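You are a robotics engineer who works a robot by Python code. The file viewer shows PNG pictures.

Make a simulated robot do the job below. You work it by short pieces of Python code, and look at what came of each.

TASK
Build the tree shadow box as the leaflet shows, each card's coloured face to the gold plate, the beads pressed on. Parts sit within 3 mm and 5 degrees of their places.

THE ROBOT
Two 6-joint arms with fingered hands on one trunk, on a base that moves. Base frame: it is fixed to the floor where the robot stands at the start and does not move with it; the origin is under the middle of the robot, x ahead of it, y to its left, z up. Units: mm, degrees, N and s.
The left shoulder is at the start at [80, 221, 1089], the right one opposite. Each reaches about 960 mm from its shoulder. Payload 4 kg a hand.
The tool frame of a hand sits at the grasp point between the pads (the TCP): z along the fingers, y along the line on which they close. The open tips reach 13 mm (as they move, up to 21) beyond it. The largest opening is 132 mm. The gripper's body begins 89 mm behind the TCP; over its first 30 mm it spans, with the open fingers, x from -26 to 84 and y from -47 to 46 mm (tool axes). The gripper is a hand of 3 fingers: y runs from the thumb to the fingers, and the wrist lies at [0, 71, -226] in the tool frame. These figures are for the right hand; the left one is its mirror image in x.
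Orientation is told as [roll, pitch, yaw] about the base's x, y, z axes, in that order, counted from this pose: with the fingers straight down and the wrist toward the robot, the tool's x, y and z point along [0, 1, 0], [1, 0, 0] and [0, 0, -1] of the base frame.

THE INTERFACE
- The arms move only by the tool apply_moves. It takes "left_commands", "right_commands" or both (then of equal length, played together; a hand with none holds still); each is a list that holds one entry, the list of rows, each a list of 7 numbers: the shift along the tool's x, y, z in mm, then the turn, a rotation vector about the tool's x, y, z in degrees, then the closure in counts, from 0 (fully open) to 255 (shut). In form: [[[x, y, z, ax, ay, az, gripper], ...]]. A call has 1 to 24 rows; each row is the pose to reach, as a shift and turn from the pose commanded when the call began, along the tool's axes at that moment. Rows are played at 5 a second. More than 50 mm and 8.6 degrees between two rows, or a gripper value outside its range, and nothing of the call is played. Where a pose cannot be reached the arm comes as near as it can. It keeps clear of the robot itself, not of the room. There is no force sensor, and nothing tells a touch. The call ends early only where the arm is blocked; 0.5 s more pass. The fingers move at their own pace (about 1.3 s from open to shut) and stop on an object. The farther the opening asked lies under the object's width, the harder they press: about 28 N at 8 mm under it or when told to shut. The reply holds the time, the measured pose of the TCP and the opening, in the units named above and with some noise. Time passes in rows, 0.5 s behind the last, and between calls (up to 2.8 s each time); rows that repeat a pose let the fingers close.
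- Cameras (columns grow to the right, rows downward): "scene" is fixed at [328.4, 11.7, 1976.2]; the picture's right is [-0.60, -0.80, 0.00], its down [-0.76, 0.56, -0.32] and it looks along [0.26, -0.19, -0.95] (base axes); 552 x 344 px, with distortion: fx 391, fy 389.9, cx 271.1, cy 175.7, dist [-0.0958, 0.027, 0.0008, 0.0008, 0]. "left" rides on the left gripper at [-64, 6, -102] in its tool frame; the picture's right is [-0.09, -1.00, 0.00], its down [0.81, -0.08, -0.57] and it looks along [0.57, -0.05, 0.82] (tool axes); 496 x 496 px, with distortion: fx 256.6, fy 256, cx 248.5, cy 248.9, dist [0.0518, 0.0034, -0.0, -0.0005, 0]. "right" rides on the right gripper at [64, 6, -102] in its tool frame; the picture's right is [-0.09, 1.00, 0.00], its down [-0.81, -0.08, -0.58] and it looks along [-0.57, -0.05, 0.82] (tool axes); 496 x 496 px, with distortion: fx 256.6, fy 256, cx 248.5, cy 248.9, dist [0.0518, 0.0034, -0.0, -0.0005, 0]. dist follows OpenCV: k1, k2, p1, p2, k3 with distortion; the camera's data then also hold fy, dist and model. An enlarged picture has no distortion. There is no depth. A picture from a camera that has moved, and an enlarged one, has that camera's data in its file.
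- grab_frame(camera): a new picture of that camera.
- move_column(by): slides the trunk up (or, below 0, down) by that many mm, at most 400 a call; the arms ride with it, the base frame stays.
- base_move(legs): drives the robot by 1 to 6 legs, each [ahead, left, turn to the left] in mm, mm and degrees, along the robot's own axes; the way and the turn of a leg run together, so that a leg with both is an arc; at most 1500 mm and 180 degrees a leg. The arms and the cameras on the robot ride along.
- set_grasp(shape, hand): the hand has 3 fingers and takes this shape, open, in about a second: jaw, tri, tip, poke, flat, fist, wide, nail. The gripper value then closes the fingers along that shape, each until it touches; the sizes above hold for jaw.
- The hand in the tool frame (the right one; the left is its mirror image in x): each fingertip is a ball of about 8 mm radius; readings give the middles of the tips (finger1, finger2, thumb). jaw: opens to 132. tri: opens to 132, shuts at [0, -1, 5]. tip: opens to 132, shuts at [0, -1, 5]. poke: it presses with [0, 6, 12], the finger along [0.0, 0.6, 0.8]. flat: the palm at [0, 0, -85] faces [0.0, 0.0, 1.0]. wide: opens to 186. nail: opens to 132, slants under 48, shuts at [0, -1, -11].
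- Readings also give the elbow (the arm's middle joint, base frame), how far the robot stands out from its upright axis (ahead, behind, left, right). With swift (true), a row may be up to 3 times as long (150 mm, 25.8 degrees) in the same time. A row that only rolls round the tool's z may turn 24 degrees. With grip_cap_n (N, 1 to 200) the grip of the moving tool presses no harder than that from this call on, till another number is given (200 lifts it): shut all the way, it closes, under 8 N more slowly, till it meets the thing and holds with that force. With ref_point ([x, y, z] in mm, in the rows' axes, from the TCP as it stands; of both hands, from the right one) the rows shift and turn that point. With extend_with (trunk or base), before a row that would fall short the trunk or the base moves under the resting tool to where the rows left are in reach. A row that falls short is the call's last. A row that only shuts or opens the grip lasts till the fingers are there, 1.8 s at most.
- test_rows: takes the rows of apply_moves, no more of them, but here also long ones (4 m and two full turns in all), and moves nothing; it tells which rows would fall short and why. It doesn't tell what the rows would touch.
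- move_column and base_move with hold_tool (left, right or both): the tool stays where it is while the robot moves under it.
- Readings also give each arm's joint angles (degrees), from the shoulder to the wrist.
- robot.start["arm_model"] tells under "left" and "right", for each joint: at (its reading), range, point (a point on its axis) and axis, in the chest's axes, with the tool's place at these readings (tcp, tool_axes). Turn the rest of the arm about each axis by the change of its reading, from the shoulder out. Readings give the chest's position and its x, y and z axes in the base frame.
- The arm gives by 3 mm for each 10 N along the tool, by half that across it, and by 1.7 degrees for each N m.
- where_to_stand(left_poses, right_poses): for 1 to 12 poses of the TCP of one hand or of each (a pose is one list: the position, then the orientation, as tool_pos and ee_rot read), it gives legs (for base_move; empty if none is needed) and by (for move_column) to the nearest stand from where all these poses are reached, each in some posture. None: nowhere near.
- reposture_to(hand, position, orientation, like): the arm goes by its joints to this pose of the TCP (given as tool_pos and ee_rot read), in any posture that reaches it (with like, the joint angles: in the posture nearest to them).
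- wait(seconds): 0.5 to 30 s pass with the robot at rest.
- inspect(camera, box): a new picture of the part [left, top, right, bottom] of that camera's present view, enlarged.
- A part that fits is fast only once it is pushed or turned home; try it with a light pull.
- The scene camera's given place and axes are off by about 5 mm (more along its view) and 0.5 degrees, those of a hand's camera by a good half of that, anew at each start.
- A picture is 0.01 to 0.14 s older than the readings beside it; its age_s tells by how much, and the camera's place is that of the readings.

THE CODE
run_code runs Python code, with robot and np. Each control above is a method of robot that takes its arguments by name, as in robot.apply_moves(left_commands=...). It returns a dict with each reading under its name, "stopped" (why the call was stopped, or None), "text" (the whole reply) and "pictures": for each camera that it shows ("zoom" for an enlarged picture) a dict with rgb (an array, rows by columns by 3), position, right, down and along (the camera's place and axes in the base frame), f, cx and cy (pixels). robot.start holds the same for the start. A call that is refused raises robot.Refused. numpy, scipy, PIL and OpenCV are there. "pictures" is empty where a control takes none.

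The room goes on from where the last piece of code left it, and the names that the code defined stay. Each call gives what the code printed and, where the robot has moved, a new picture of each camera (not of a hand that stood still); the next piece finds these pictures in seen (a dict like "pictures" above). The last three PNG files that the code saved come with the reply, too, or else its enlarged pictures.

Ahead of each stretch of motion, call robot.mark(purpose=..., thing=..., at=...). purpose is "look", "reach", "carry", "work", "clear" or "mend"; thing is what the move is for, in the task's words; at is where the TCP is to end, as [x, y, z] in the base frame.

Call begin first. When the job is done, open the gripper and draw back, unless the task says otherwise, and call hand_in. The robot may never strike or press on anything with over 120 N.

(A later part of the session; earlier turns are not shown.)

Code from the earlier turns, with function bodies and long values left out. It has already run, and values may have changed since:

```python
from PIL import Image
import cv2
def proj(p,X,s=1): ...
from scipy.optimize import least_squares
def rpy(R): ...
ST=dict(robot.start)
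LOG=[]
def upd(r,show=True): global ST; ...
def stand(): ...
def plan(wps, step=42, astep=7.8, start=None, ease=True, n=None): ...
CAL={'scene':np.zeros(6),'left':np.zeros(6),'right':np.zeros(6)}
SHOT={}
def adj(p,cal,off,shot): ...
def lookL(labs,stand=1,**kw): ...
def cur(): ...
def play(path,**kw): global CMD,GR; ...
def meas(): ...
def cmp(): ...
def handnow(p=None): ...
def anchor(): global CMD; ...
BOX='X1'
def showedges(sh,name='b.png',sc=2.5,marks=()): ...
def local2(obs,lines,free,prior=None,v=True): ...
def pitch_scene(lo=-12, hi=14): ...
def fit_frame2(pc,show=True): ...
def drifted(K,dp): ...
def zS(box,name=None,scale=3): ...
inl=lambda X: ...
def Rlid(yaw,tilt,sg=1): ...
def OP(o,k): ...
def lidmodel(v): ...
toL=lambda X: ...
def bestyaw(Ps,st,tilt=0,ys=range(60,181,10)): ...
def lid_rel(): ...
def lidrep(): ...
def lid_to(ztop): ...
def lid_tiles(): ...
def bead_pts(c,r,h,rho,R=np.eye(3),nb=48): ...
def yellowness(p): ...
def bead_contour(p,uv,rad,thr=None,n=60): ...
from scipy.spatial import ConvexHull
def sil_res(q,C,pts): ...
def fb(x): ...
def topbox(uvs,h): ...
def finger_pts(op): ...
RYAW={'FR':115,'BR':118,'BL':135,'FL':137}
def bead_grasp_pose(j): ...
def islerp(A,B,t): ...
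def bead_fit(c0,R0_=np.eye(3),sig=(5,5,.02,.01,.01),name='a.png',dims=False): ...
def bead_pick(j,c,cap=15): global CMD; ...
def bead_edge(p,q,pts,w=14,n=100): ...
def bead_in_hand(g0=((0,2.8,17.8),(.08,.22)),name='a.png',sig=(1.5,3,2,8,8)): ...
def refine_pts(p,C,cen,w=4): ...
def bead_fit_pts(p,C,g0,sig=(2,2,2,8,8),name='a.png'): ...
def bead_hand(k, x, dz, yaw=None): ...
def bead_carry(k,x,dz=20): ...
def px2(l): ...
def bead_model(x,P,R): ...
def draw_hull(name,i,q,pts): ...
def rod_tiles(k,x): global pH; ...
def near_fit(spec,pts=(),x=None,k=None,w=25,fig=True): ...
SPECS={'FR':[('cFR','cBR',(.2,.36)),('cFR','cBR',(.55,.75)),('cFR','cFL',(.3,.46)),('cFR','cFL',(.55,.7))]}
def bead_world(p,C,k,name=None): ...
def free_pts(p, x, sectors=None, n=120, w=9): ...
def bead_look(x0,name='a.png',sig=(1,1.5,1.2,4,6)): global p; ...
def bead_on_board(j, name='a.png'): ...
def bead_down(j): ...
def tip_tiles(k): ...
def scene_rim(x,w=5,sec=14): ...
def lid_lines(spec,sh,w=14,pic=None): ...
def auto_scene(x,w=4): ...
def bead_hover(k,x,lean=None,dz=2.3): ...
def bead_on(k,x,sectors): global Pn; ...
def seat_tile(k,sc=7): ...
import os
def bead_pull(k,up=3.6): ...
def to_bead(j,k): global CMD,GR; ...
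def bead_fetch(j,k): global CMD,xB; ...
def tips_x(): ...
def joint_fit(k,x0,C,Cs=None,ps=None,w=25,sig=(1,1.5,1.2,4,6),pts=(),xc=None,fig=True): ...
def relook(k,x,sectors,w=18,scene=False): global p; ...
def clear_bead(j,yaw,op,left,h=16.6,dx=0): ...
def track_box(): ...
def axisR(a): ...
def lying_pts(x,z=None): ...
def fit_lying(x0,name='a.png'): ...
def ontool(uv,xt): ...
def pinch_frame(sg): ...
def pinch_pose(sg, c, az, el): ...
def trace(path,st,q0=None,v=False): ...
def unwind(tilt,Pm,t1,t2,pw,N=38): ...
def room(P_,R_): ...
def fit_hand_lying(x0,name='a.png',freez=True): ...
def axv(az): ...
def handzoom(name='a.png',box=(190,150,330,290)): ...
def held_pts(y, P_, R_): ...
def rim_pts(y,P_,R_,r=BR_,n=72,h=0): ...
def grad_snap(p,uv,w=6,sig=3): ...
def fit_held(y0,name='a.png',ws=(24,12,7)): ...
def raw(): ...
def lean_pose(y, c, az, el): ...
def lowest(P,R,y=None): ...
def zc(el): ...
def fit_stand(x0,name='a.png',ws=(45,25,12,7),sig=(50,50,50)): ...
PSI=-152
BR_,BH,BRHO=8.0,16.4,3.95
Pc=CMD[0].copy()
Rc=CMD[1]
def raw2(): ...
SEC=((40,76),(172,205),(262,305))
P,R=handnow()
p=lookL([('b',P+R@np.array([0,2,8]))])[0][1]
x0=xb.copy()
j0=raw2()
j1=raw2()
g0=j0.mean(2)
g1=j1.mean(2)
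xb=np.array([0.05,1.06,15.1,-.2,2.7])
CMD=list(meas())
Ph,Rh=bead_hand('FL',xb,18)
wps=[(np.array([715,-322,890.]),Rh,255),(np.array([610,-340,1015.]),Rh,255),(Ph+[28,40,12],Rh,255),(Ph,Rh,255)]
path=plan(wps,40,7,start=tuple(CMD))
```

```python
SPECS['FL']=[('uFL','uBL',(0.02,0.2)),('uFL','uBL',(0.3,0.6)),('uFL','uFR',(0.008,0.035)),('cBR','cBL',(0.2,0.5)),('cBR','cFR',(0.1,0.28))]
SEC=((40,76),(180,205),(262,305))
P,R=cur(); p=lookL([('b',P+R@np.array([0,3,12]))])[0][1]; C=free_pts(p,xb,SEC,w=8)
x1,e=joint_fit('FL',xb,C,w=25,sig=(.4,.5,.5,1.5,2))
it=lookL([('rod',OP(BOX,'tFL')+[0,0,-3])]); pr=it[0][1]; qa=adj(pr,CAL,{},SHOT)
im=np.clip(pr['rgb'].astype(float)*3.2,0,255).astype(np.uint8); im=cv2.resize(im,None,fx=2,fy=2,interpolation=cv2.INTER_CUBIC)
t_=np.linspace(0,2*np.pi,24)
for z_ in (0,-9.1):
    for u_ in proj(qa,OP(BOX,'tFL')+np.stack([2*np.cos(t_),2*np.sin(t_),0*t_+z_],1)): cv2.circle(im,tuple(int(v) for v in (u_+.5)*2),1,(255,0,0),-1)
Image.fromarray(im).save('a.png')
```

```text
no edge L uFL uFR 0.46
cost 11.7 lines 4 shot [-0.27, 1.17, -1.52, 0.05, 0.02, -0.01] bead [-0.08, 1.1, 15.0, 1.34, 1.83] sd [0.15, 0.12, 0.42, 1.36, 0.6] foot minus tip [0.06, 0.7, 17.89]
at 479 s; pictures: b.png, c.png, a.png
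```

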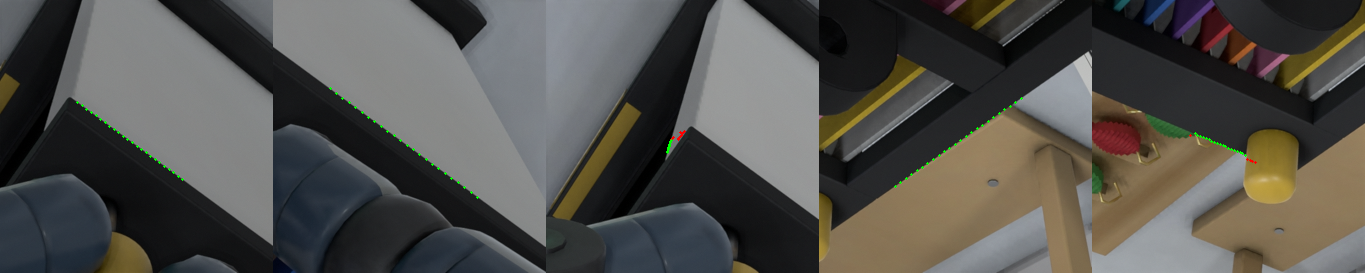

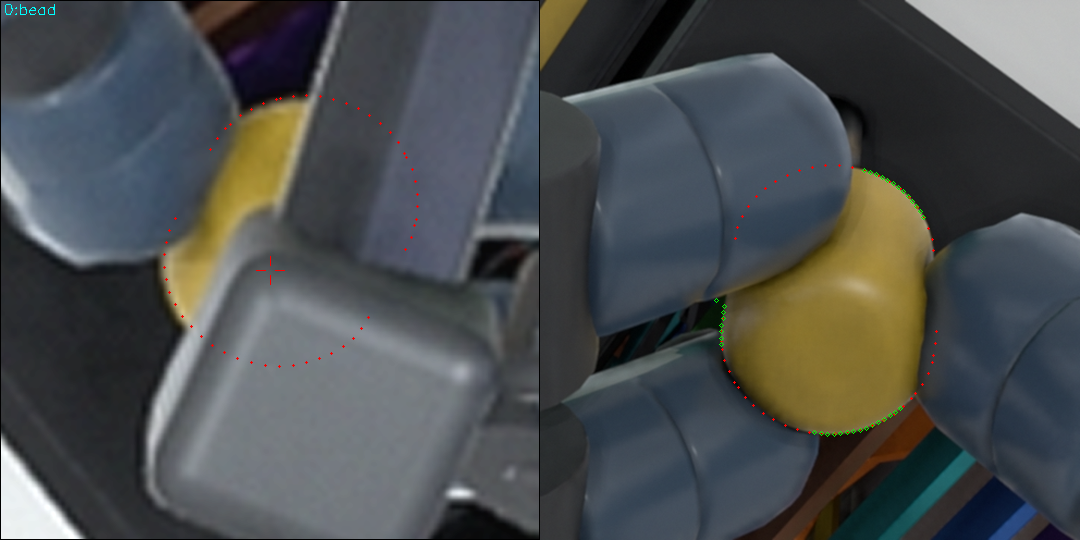

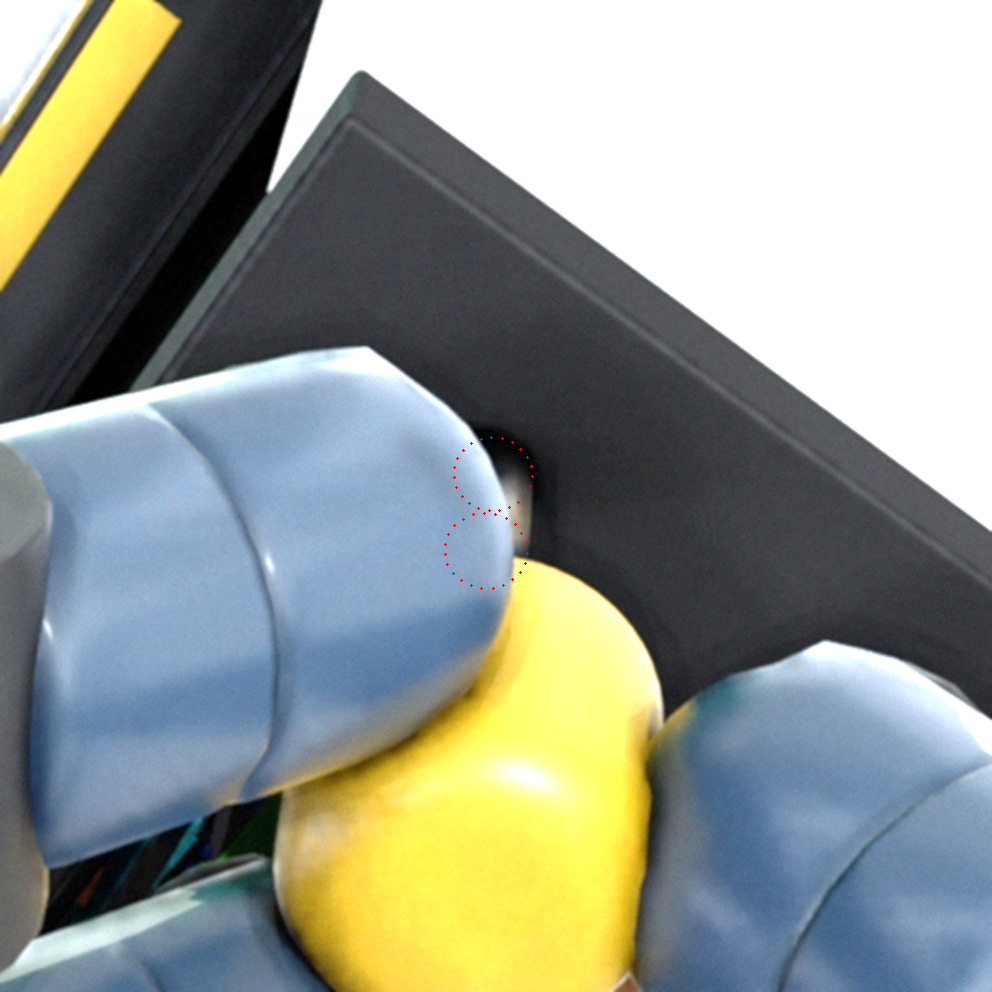

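```python
def lid_overlay(name='a.png'):
    it=lookL([('c',OP('L','cFL')*.6+OP(BOX,'tFL')*.4)]); pr=it[0][1]; qa=adj(pr,CAL,{},SHOT)
    im=np.clip(pr['rgb'].astype(float)*3.,0,255).astype(np.uint8); im=cv2.resize(im,None,fx=2,fy=2,interpolation=cv2.INTER_CUBIC)
    for a,b in (('cFL','cFR'),('cFL','cBL'),('uFL','uFR'),('uFL','uBL')):
        A,B_=OP('L',a),OP('L',b)
        for u_ in proj(qa,A+(B_-A)*np.linspace(0,.3,40)[:,None]): cv2.circle(im,tuple(int(v) for v in (u_+.5)*2),1,(255,0,0),-1)
    Image.fromarray(im).save(name); return pr
pr=lid_overlay()
```

```text
at 479 s; pictures: a.png
```

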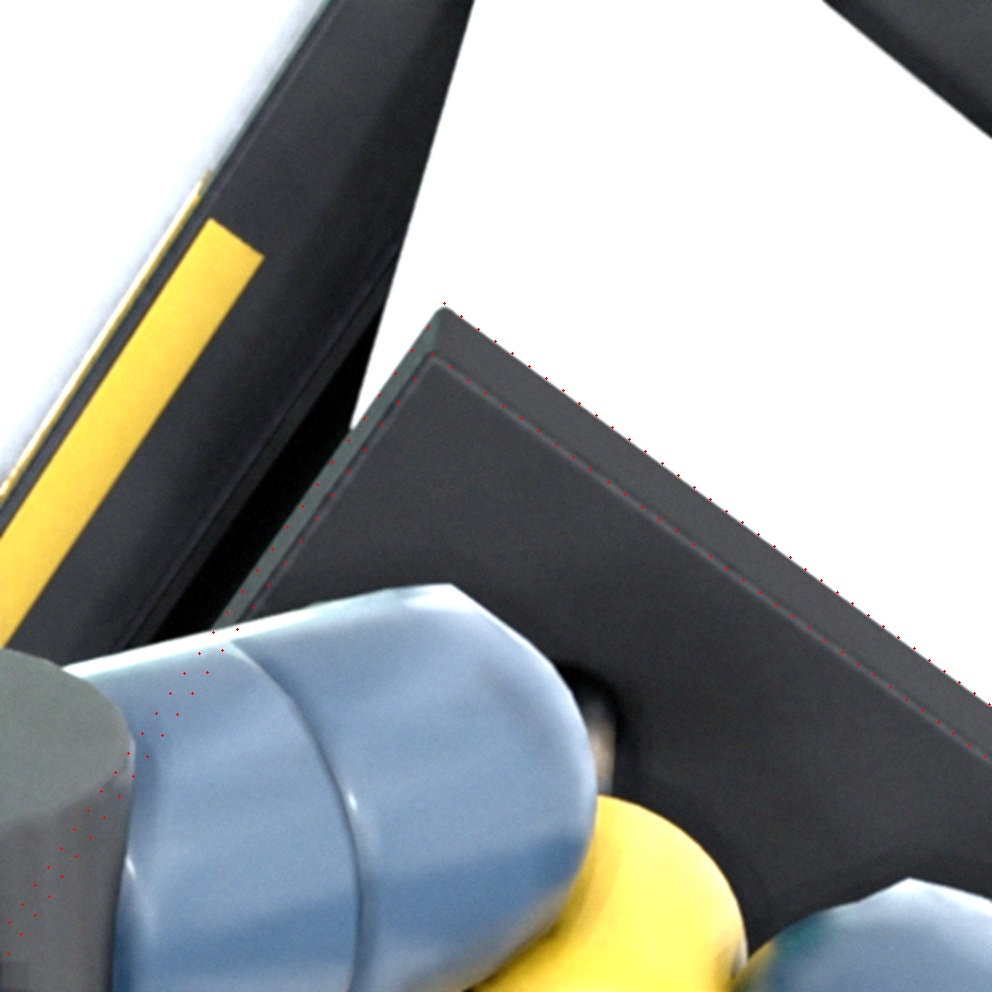

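```python
def seat_hand(k,name='b.png'):
    T_=OP(BOX,'t'+k)+[0,0,-9.09]; it=lookL([('b',T_+[0,0,8])])
    if not it: print(k,'not in view'); return
    pk=it[0][1]; qa=adj(pk,CAL,{},SHOT); x=np.zeros(3)
    for w_ in (16,7):
        Ck=bead_edge(pk,qa,bead_pts(T_+x,BR_,BH,BRHO),w_); x=least_squares(lambda x:np.r_[sil_res(qa,Ck,bead_pts(T_+x,BR_,BH,BRHO)),x/[.4,.4,3]],x,loss='soft_l1').x
    print(k,'n',len(Ck),'offset from seat',x.round(2),'rms',sil_res(qa,Ck,bead_pts(T_+x,BR_,BH,BRHO)).std().round(2))
    im=cv2.resize(np.clip(pk['rgb']*2.,0,255).astype(np.uint8),None,fx=2,fy=2,interpolation=cv2.INTER_CUBIC); uv=proj(qa,bead_pts(T_,BR_,BH,BRHO))
    for u_ in uv[ConvexHull(uv).vertices]: cv2.circle(im,tuple(int(v) for v in (u_+.5)*2),1,(255,0,0),-1)
    c_=((uv.mean(0)+.5)*2).astype(int); Image.fromarray(im[max(c_[1]-220,0):c_[1]+220,max(c_[0]-220,0):c_[0]+220]).save(name)
seat_hand('BR','d.png'); dBR=np.array(Image.open('d.png')); os.remove('d.png')
xb=np.array([-.05,1.1,15.05,.4,2.3]); SPECS['FL']=[('uFL','uBL',(0.02,0.2)),('uFL','uBL',(0.3,0.6)),('uFL','uFR',(0.006,0.028)),('cBR','cBL',(0.2,0.5)),('cBR','cFR',(0.14,0.28))]
robot.mark(purpose='carry',thing='gold bead',at=[float(v) for v in bead_hand('FL',xb,2.3)[0]])
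bead_hover('FL',xb); x1,e=relook('FL',xb,SEC,w=10); lid_overlay('a.png')
Image.fromarray(dBR).save('b.png')
```

```text
BR n 100 offset from seat [ 0.5 -0.4  0.1] rms 0.71
t 479.9 stop None P [508.7, -427.6, 1024.4] R [0.4, -2.4, -152.1] op 5.4 q [-23.1, -8.1, 0.0, 134.0, -30.6, -100.4, -136.9] base [102.1, -538.8, -4.6] chest [104.6, -537.6, 1460.1]
cmd [ 508.3 -427.3 1023.4] [0.4, -2.3, -152.01] cam [ 507.9 -426.  1023.2] [0.42, -2.41, -152.02] read [508.7, -427.6, 1024.4] [0.4, -2.4, -152.1]
[[-12.3, 9.0, 6.0], [11.5, 8.7, 4.4], [0.3, -13.4, 4.7]]
no edge L uFL uBL 0.29
cost 6.4 lines 4 shot [0.44, 1.35, 0.16, -0.09, -0.0, -0.36] bead [-0.13, 1.14, 14.98, 1.73, 1.64] sd [0.16, 0.12, 0.46, 1.51, 0.63] foot minus tip [-0.54, 2.32, 2.44]
at 480 s; pictures: scene, left, c.png, a.png, b.png
```

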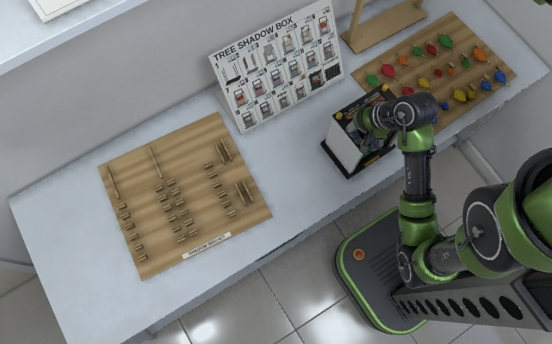

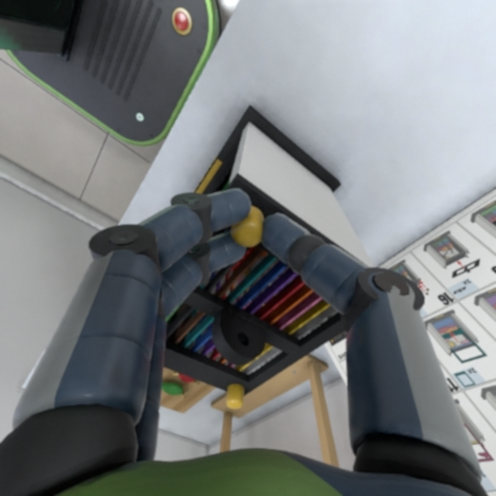

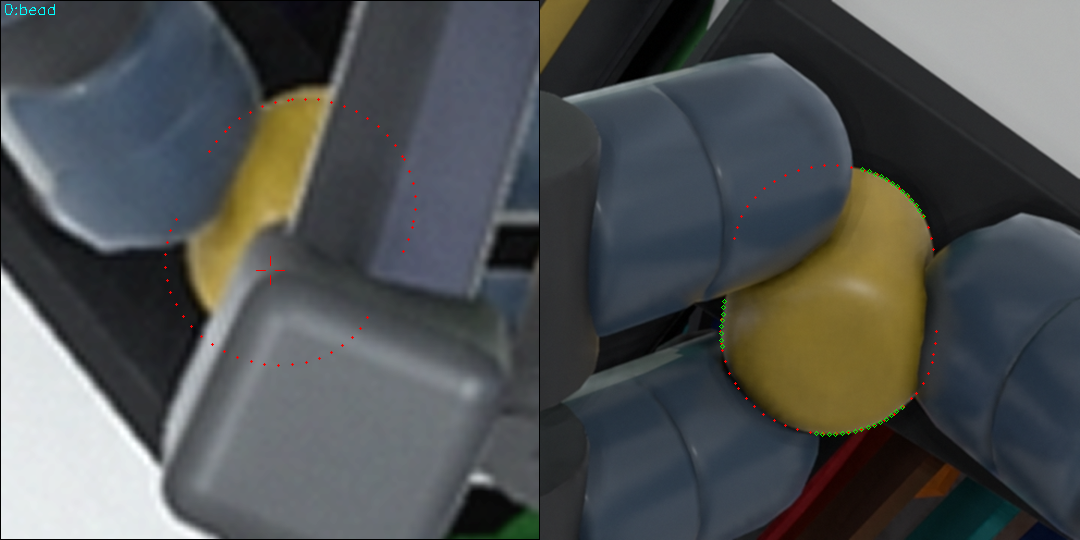

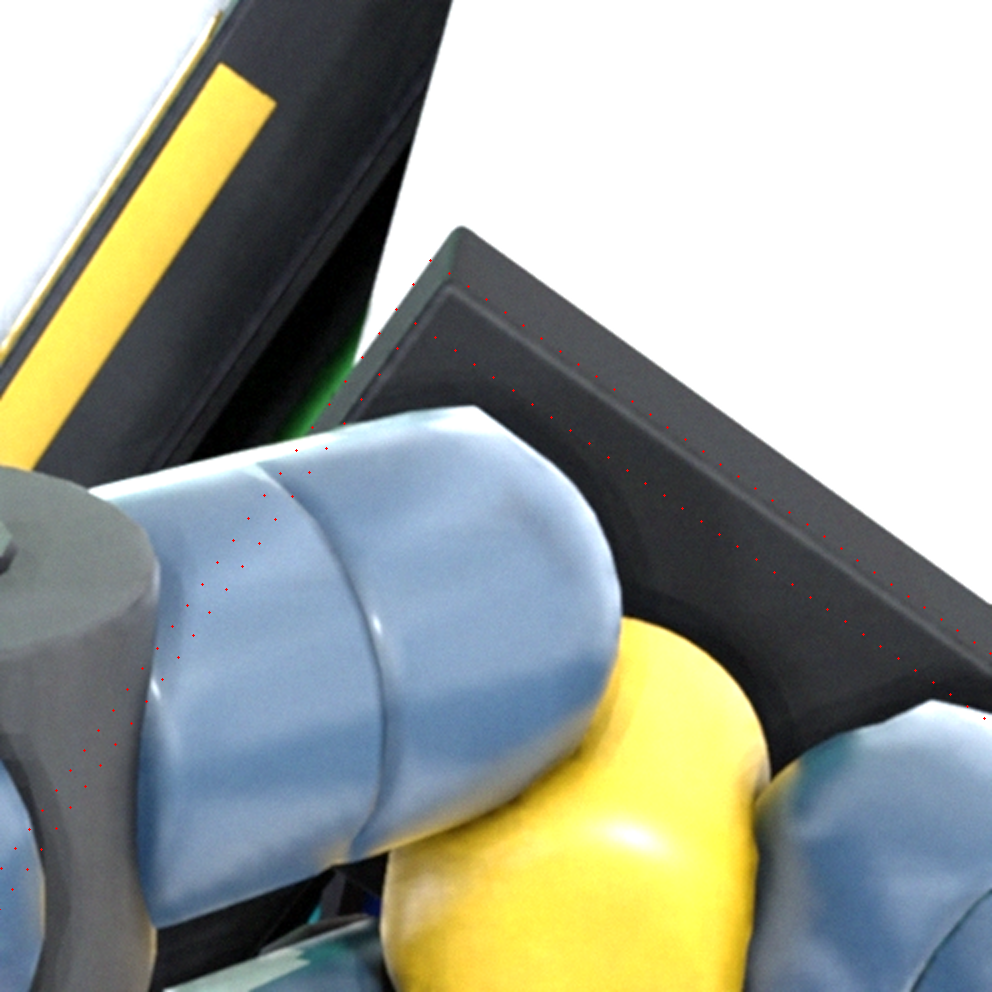

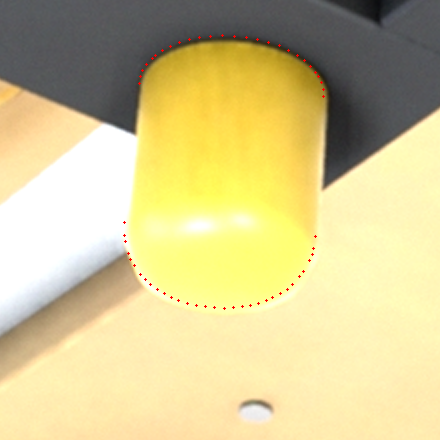

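```python
SHOT[('left',len(LOG))]=np.array([0,-1.,0,0,0,0])
x1,e=relook('FL',xb,SEC,w=18); lid_overlay('a.png')
```

```text
cost 2.2 lines 5 shot [0.16, -1.4, -0.36, -0.01, 0.02, -0.02] bead [-0.15, 1.14, 14.97, 1.72, 1.63] sd [0.16, 0.12, 0.46, 1.51, 0.62] foot minus tip [-0.4, -0.08, 1.85]
at 480 s; pictures: b.png, c.png, a.png
```

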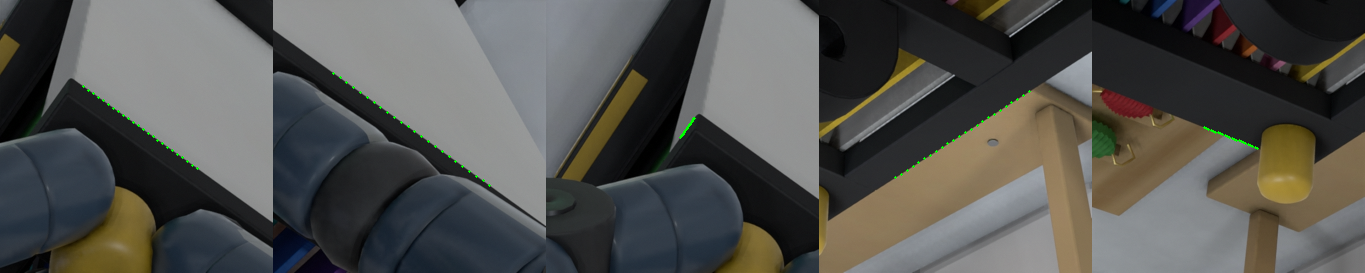

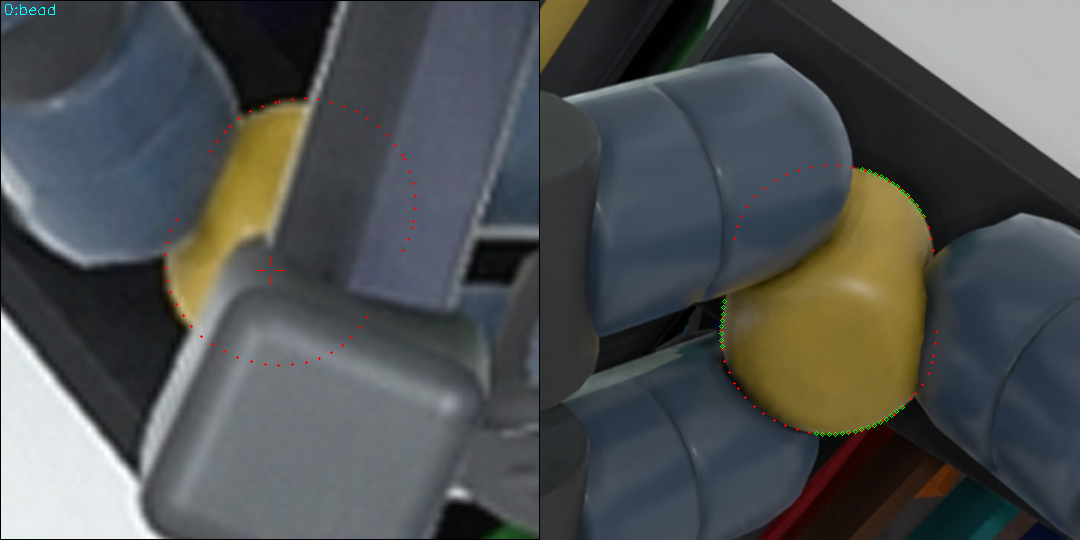

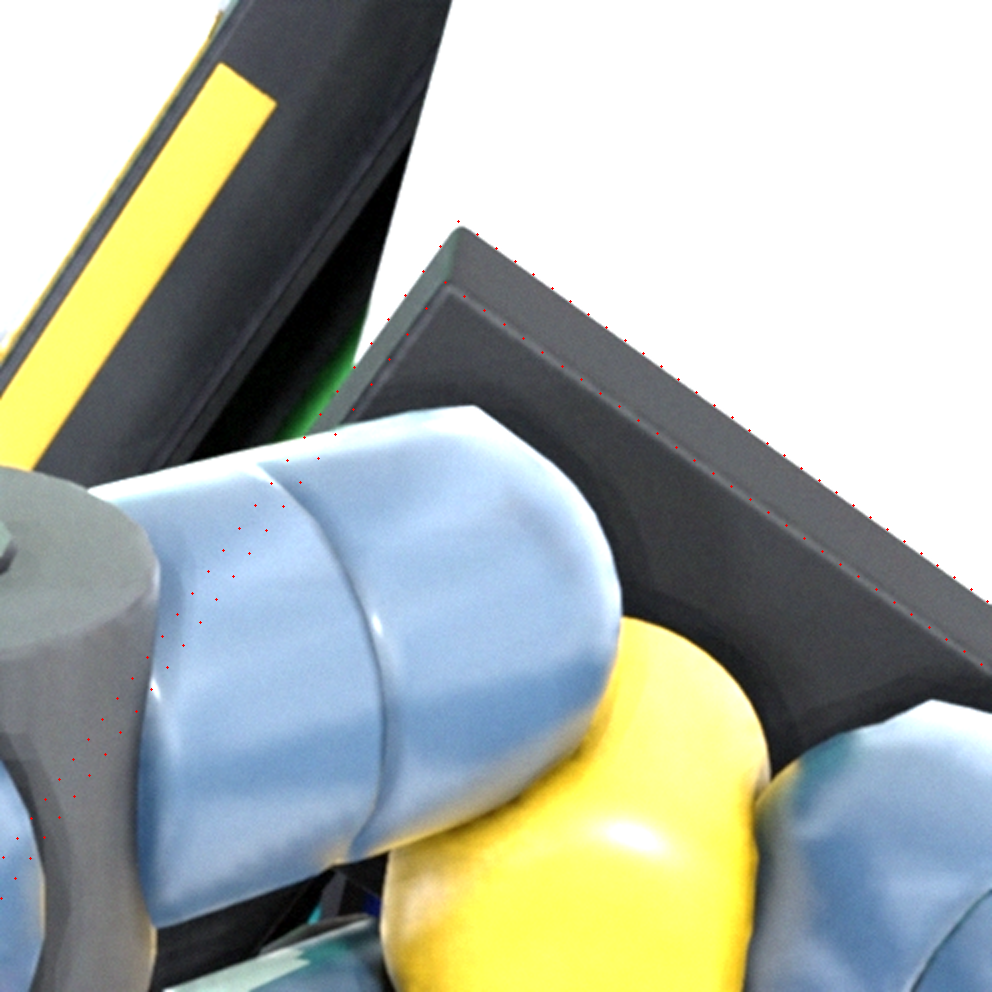

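```python
xb=np.array([-.1,1.12,15.0,1,2.]); Rk=CMD[1]; anchor(); Rk=CMD[1]; hp=lambda z_:OP(BOX,'tFL')+[0,0,z_]-Rk@xb[:3]; Pn=hp(-9.1)
robot.mark(purpose='work',thing='gold bead',at=[float(v) for v in Pn])
r=play([(hp(z_),Rk,255) for z_ in (.7,-1.3,-3.6,-5.8,-7.5)]); cmp(); print(ST['left_fingertips'])
x1,e=relook('FL',xb,SEC,w=24); lid_overlay('a.png')
```

```text
t 481.2 stop None P [507.3, -428.1, 1016.2] R [0.4, -2.4, -152.1] op 5.4 q [-23.2, -8.8, 0.0, 133.0, -30.5, -98.9, -135.9] base [102.1, -538.8, -4.6] chest [104.6, -537.4, 1460.2]
cmd [ 508.4 -427.3 1013.5] [0.42, -2.43, -152.04] cam [ 506.8 -428.7 1014.1] [0.47, -2.49, -152.04] read [507.3, -428.1, 1016.2] [0.4, -2.4, -152.1]
[[-12.3, 9.0, 6.0], [11.5, 8.7, 4.4], [0.3, -13.4, 4.7]]
cost 3.2 lines 5 shot [1.22, 0.9, -0.01, 0.02, -0.02, 0.01] bead [-0.34, 0.83, 14.89, 2.4, 2.68] sd [0.16, 0.12, 0.46, 1.57, 0.62] foot minus tip [-0.13, -0.14, -6.89]
at 481 s; pictures: scene, left, b.png, c.png, a.png
```

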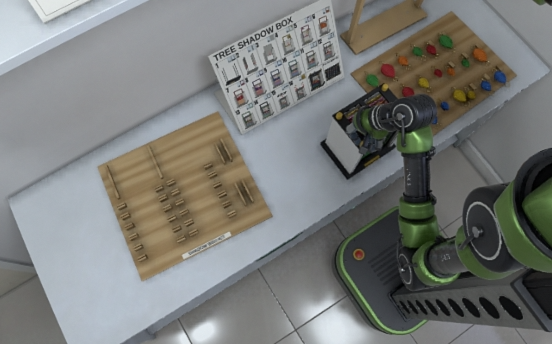

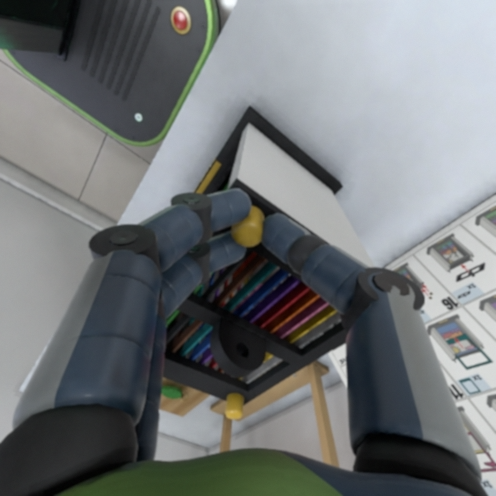

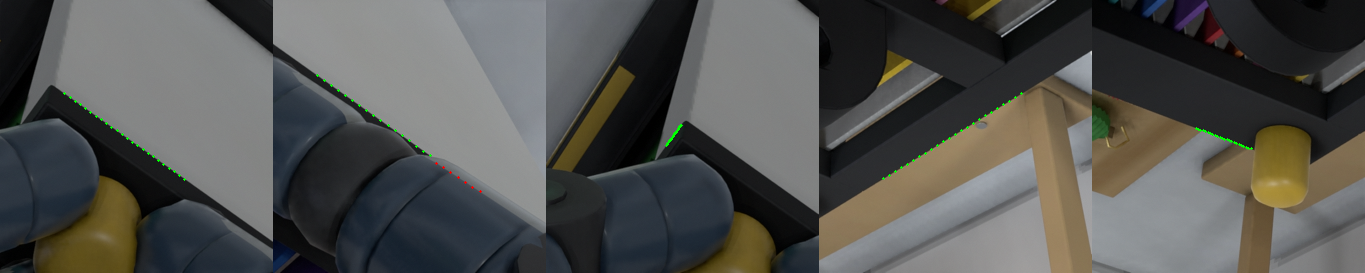

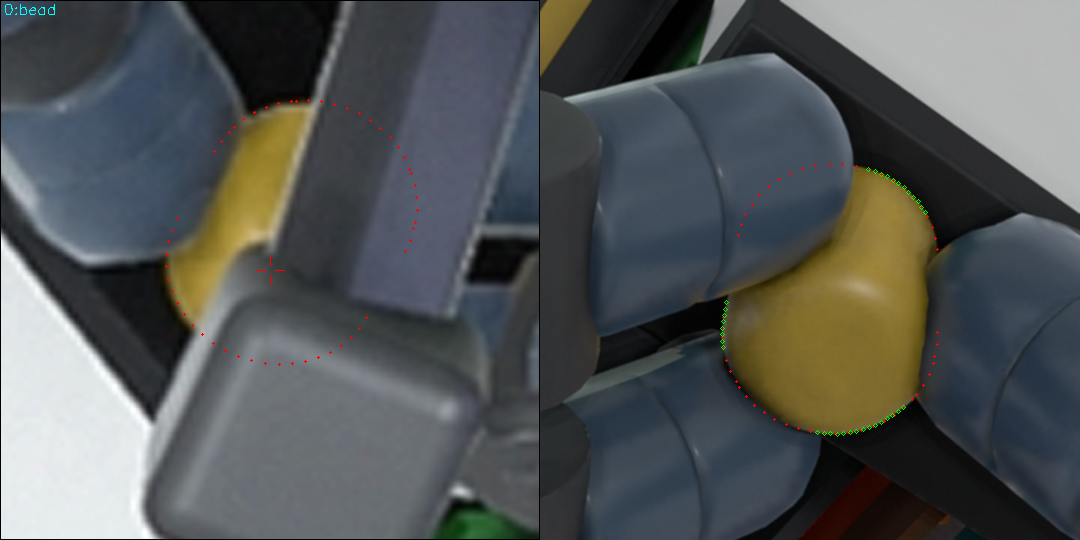

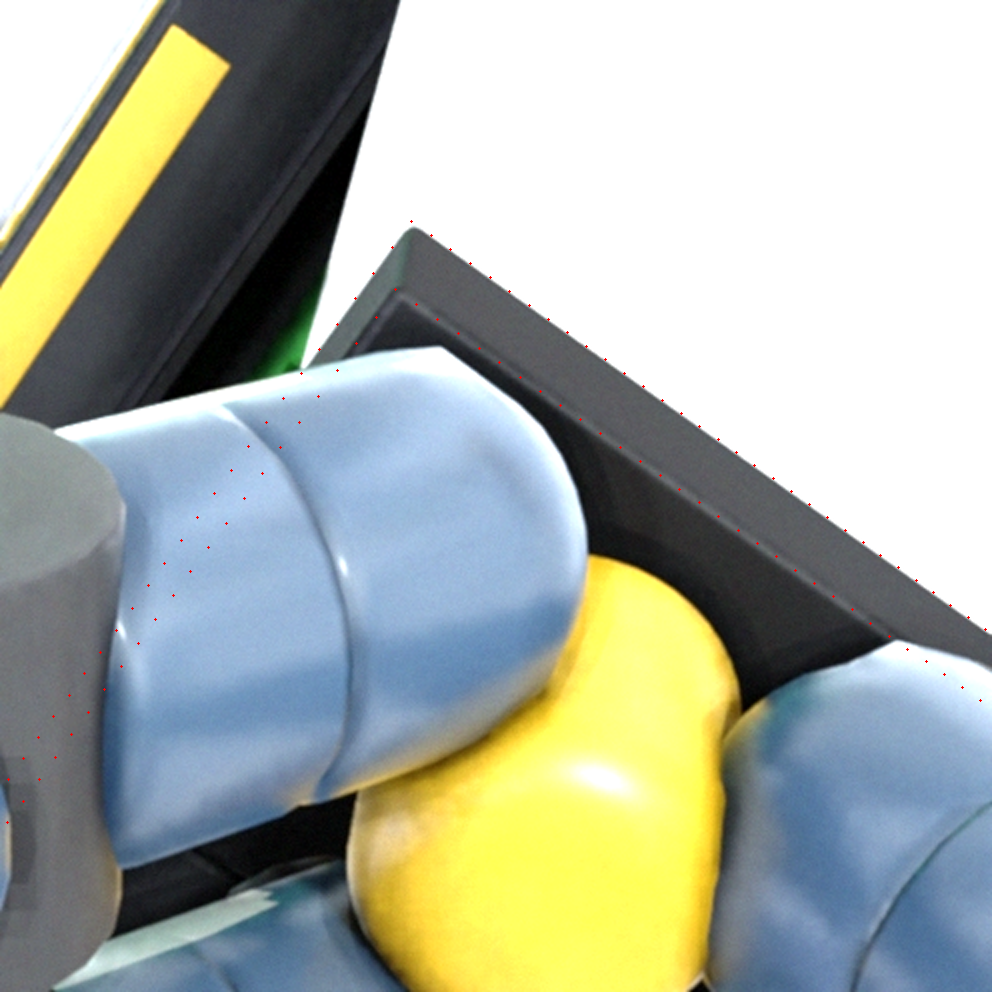

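```python
SPECS['FL'][1]=('uFL','uBL',(0.2,0.4))
r=play([(hp(z_),Rk,255) for z_ in (-7.9,-8.6,-10.3,-12.5,-14.5,-16)],grip_cap_n=17); cmp(); print(ST['left_fingertips'])
x1,e=relook('FL',x1,SEC,w=24); lid_overlay('a.png')
```

```text
t 482.6 stop None P [509.2, -427.6, 1012.1] R [0.5, -2.3, -152.1] op 5.6 q [-23.1, -9.1, 0.0, 132.6, -30.5, -98.1, -135.7] base [102.1, -538.8, -4.6] chest [103.8, -537.3, 1461.3]
cmd [ 508.4 -427.3 1005. ] [0.42, -2.43, -152.04] cam [ 508.8 -427.8 1011.5] [0.55, -2.17, -152.02] read [509.2, -427.6, 1012.1] [0.5, -2.3, -152.1]
[[-11.6, 7.6, 5.0], [11.8, 7.9, 3.9], [0.4, -11.7, 2.2]]
cost 6.4 lines 5 shot [-0.11, 0.5, -0.34, 0.01, 0.01, -0.02] bead [-0.06, 1.25, 14.51, 4.96, 2.78] sd [0.18, 0.15, 0.48, 1.92, 0.74] foot minus tip [0.25, -0.01, -9.44]
at 483 s; pictures: scene, b.png, c.png, a.png
```

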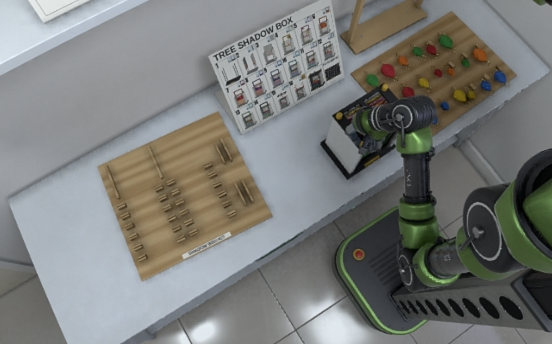

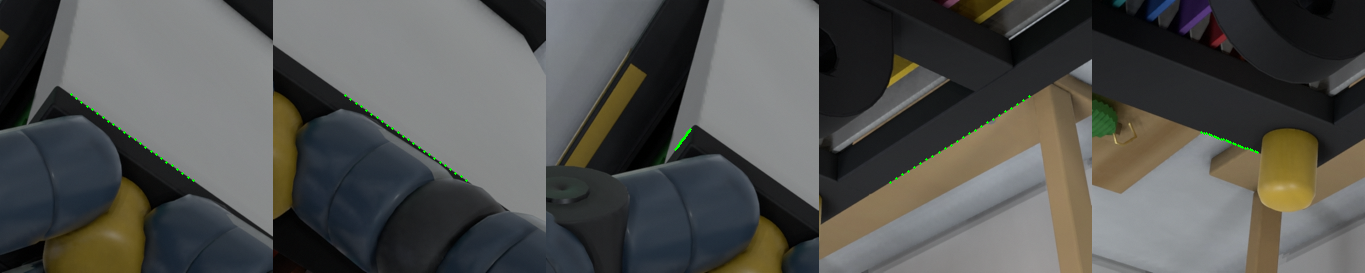

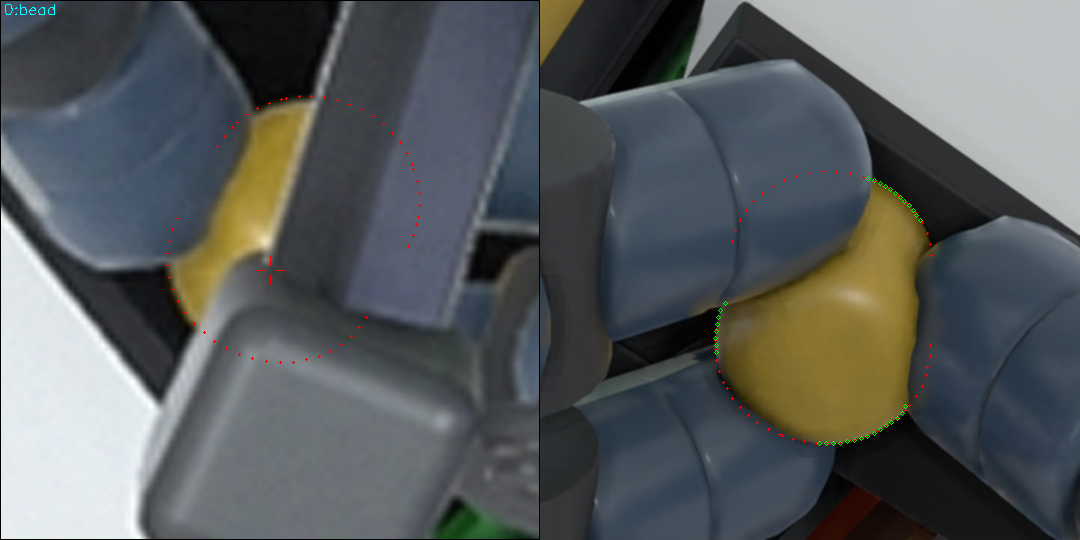

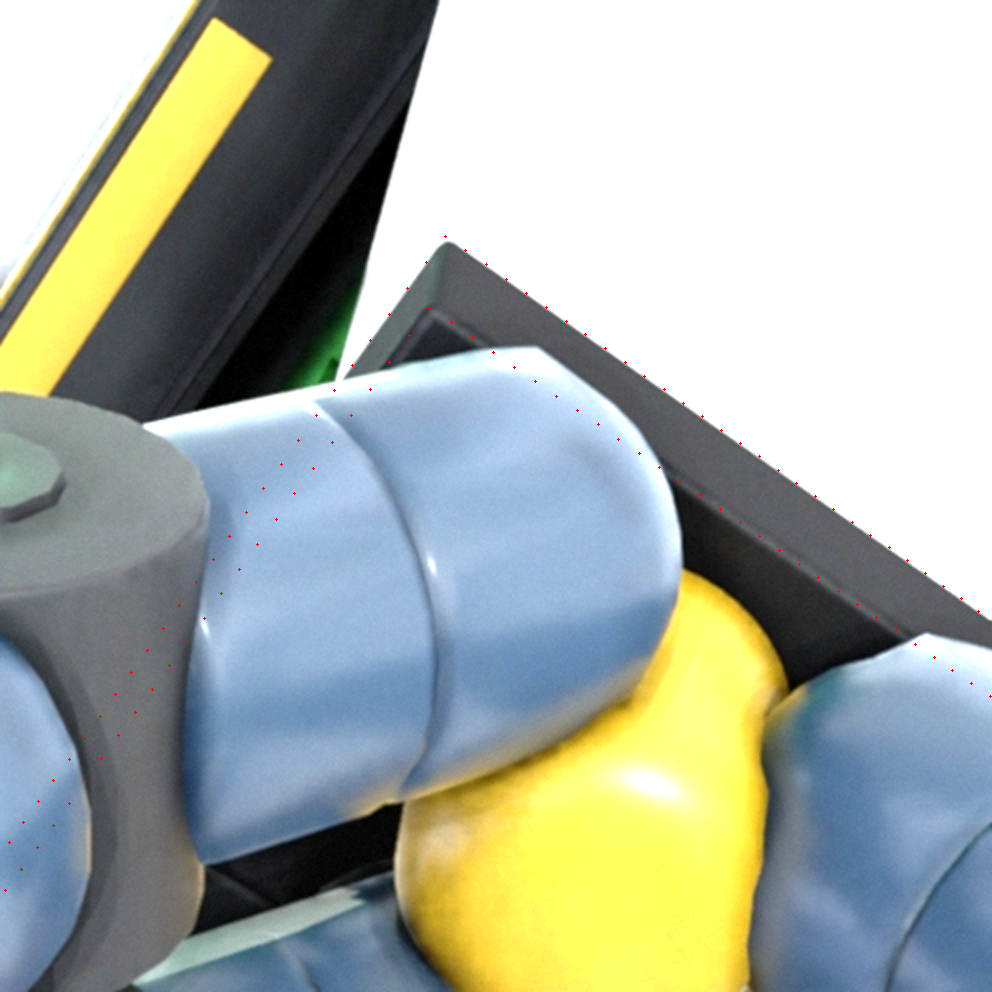

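```python
x2,e=joint_fit('FL',np.array([0,1.1,14.3,.5,2.3]),free_pts(p,x1,((44,70),(183,205),(262,300)),w=6),w=8,sig=(1,1,2,.4,.4))
Pz=lambda z_:np.array([CMD[0][0],CMD[0][1],z_])
robot.mark(purpose='work',thing='gold bead',at=[float(v) for v in Pz(1013.5)])
r=play([(Pz(z_),Rk,255) for z_ in (1008,1010.8,1011.8,1012.7,1013.5)],grip_cap_n=6); cmp(); print(ST['left_fingertips'])
P,R=cur(); p=lookL([('b',P+R@np.array([0,3,12]))])[0][1]; C=free_pts(p,x2,((44,70),(183,205),(262,300)),w=16)
x3,e=joint_fit('FL',np.array([0,1.1,15,.5,2.3]),C,w=24,sig=(1,1,2,.4,.4))
```

```text
cost 2.0 lines 5 shot [-0.1, 0.51, -0.35, 0.01, 0.01, -0.03] bead [-0.44, 1.31, 13.01, 0.56, 2.3] sd [0.15, 0.08, 0.26, 0.4, 0.36] foot minus tip [0.06, 0.32, -7.95]
t 483.7 stop None P [508.3, -427.6, 1015.4] R [0.5, -2.4, -152.2] op 5.1 q [-23.0, -8.9, 0.0, 132.9, -30.4, -98.7, -135.9] base [102.1, -538.8, -4.6] chest [104.4, -538.5, 1459.7]
cmd [ 508.4 -427.3 1013.5] [0.42, -2.43, -152.04] cam [ 509.7 -427.  1013.6] [0.46, -2.42, -152.07] read [508.3, -427.6, 1015.4] [0.5, -2.4, -152.2]
[[-11.6, 7.6, 5.0], [12.0, 9.0, 5.2], [-0.1, -13.6, 3.9]]
no edge L uFL uFR 0.5
cost 4.7 lines 4 shot [-1.1, -0.34, -0.84, 0.01, 0.04, -0.01] bead [-0.2, 0.91, 14.59, 0.51, 2.29] sd [0.16, 0.08, 0.28, 0.4, 0.37] foot minus tip [0.25, 0.22, -7.95]
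at 484 s; pictures: scene, b.png, c.png
```

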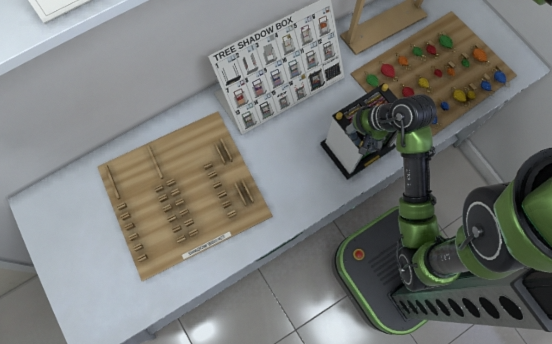

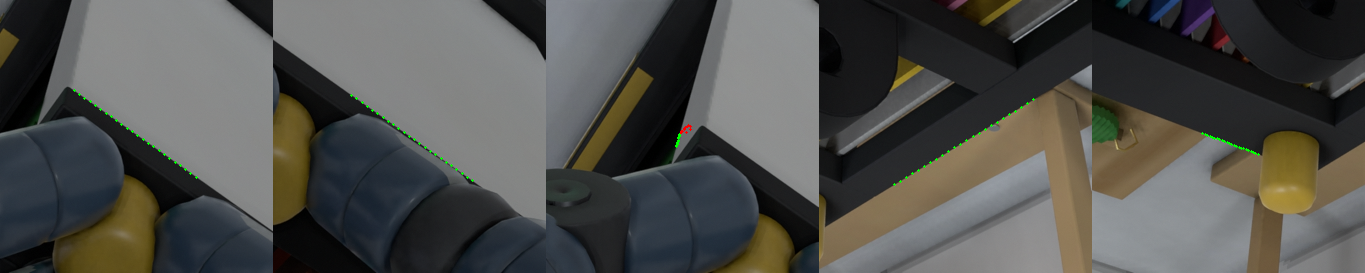

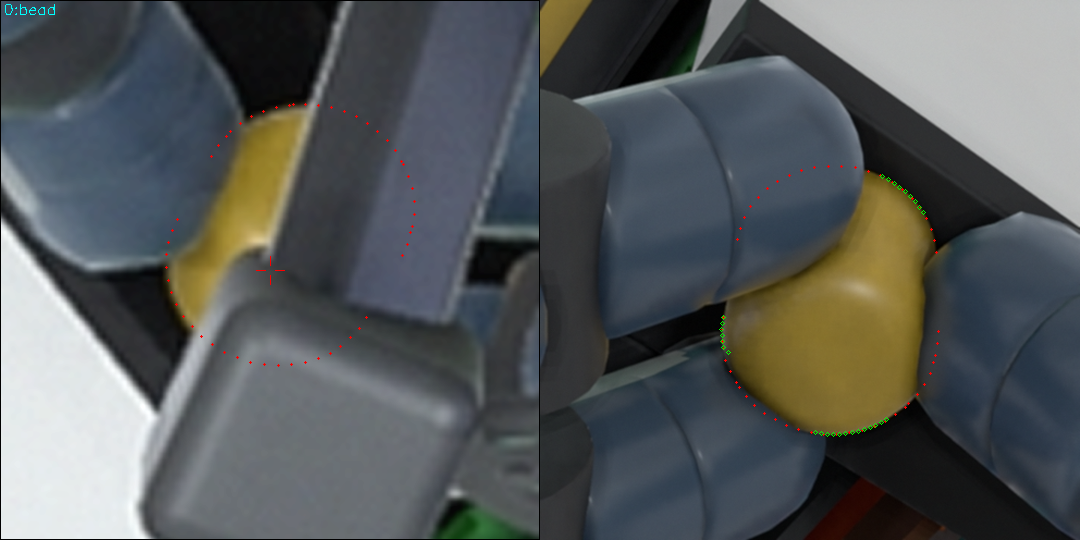

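```python
a0_=seat_tile('FL')
r=play([(Pz(z_),Rk,255) for z_ in (1014.6,1015.6)]); cmp(); print(ST['left_fingertips'])
SHOT[('left',len(LOG))]=np.r_[np.array([508.5,-427.3,1014])-cur()[0],0,0,0]
P,R=cur(); p=lookL([('b',P+R@np.array([0,3,12]))])[0][1]; C=free_pts(p,x3,((44,70),(183,205),(262,300)),w=16)
x4,e=joint_fit('FL',np.array([0,1.1,15,.5,2.3]),C,w=14,sig=(1,1,2,.4,.4)); print(handnow()[0].round(2))
Image.fromarray(np.hstack([a0_,seat_tile('FL')])).save('a.png')
```

```text
t 484.3 stop None P [508.0, -428.1, 1015.4] R [0.5, -2.4, -152.2] op 4.7 q [-23.1, -8.9, 0.0, 133.1, -30.5, -98.8, -135.9] base [102.1, -538.8, -4.6] chest [104.8, -538.4, 1459.8]
cmd [ 508.4 -427.3 1015.6] [0.42, -2.43, -152.04] cam [ 508.2 -427.3 1014.9] [0.48, -2.5, -152.03] read [508.0, -428.1, 1015.4] [0.5, -2.4, -152.2]
[[-11.6, 7.6, 5.0], [12.0, 9.0, 5.2], [-0.1, -13.6, 3.9]]
cost 4.6 lines 5 shot [0.01, 0.14, -1.23, 0.03, 0.01, -0.04] bead [-0.09, 0.82, 15.38, 0.5, 2.31] sd [0.16, 0.08, 0.28, 0.4, 0.37] foot minus tip [0.0, 0.26, -7.83]
[ 508.1 -427.2 1013.6]
at 484 s; pictures: scene, b.png, c.png, a.png
```

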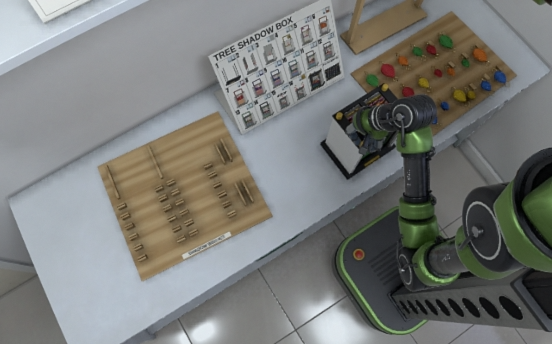

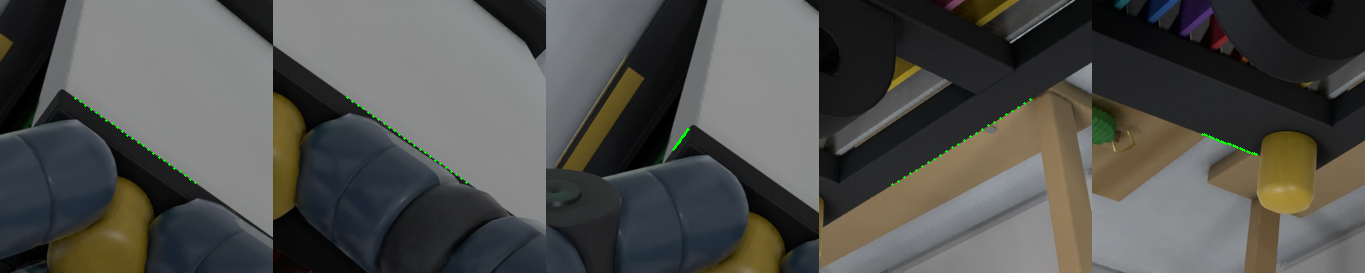

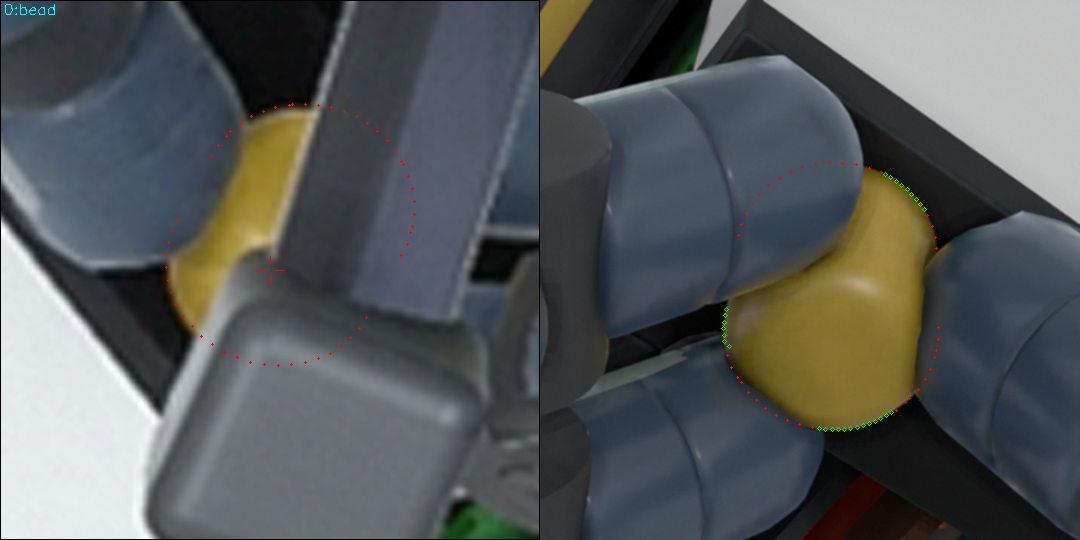

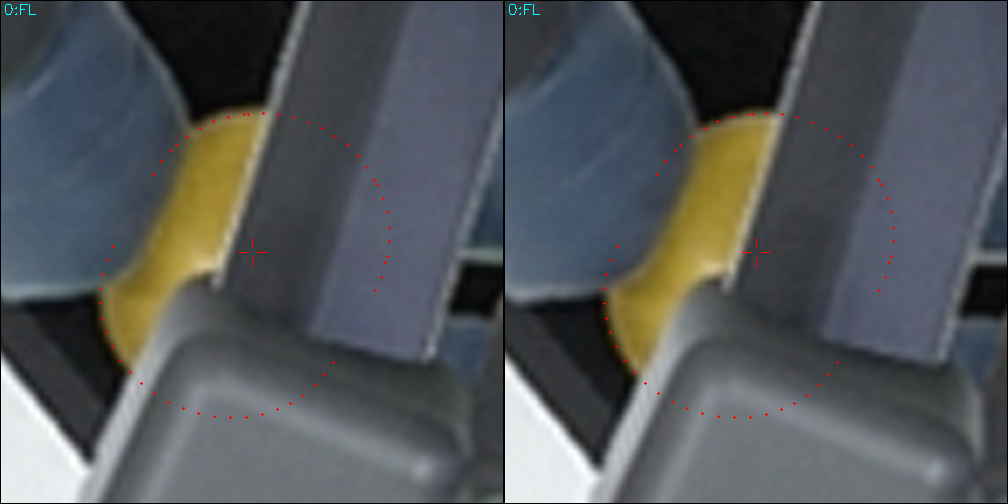

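```python
robot.mark(purpose='clear',thing='gold bead',at=[float(v) for v in Pz(1016)])
r=play([(Pz(1013.8),Rk,255),(Pz(1013.8),Rk,228),(Pz(1014.5),Rk,216),(Pz(1016),Rk,210)]); cmp(); print(ST['left_fingertips'])
SHOT[('left',len(LOG))]=np.r_[np.array([508.3,-427.3,1015.3])-cur()[0],0,0,0]
def lidfit(spec,ws=(14,5)):
    for w_ in ws:
        sh=[]; L=lid_lines(spec,sh,w=w_); k0=SHOT.get(('left',len(LOG))); local2([],L,[],v=(w_==ws[-1]))
    return sh
sh=lidfit(SPECS['FL']); showedges(sh,'c.png',.55); seat_hand('FL','a.png'); seat_hand('BR','b.png')
```

```text
t 486.3 stop None P [507.7, -427.7, 1017.6] R [0.5, -2.4, -152.2] op 21.1 q [-23.0, -8.7, 0.0, 133.3, -30.5, -99.1, -136.2] base [102.1, -538.8, -4.6] chest [104.1, -538.4, 1459.8]
cmd [ 508.4 -427.3 1016. ] [0.42, -2.43, -152.04] cam [ 506.4 -426.  1016.9] [0.45, -2.46, -152.11] read [507.7, -427.7, 1017.6] [0.5, -2.4, -152.2]
[[-11.9, 20.0, 5.8], [12.1, 18.8, 4.5], [-0.1, -20.5, 5.6]]
no edge L uFL uBL 0.54
cost 2.8 n 0 4 [] {203: [1.7, -1.2, -1.2, 0.0, 0.0, -0.0]}
FL n 95 offset from seat [0.1 0.2 1.1] rms 0.43
BR n 100 offset from seat [ 0.5 -0.3  0.2] rms 0.84
at 486 s; pictures: scene, left, c.png, a.png, b.png
```

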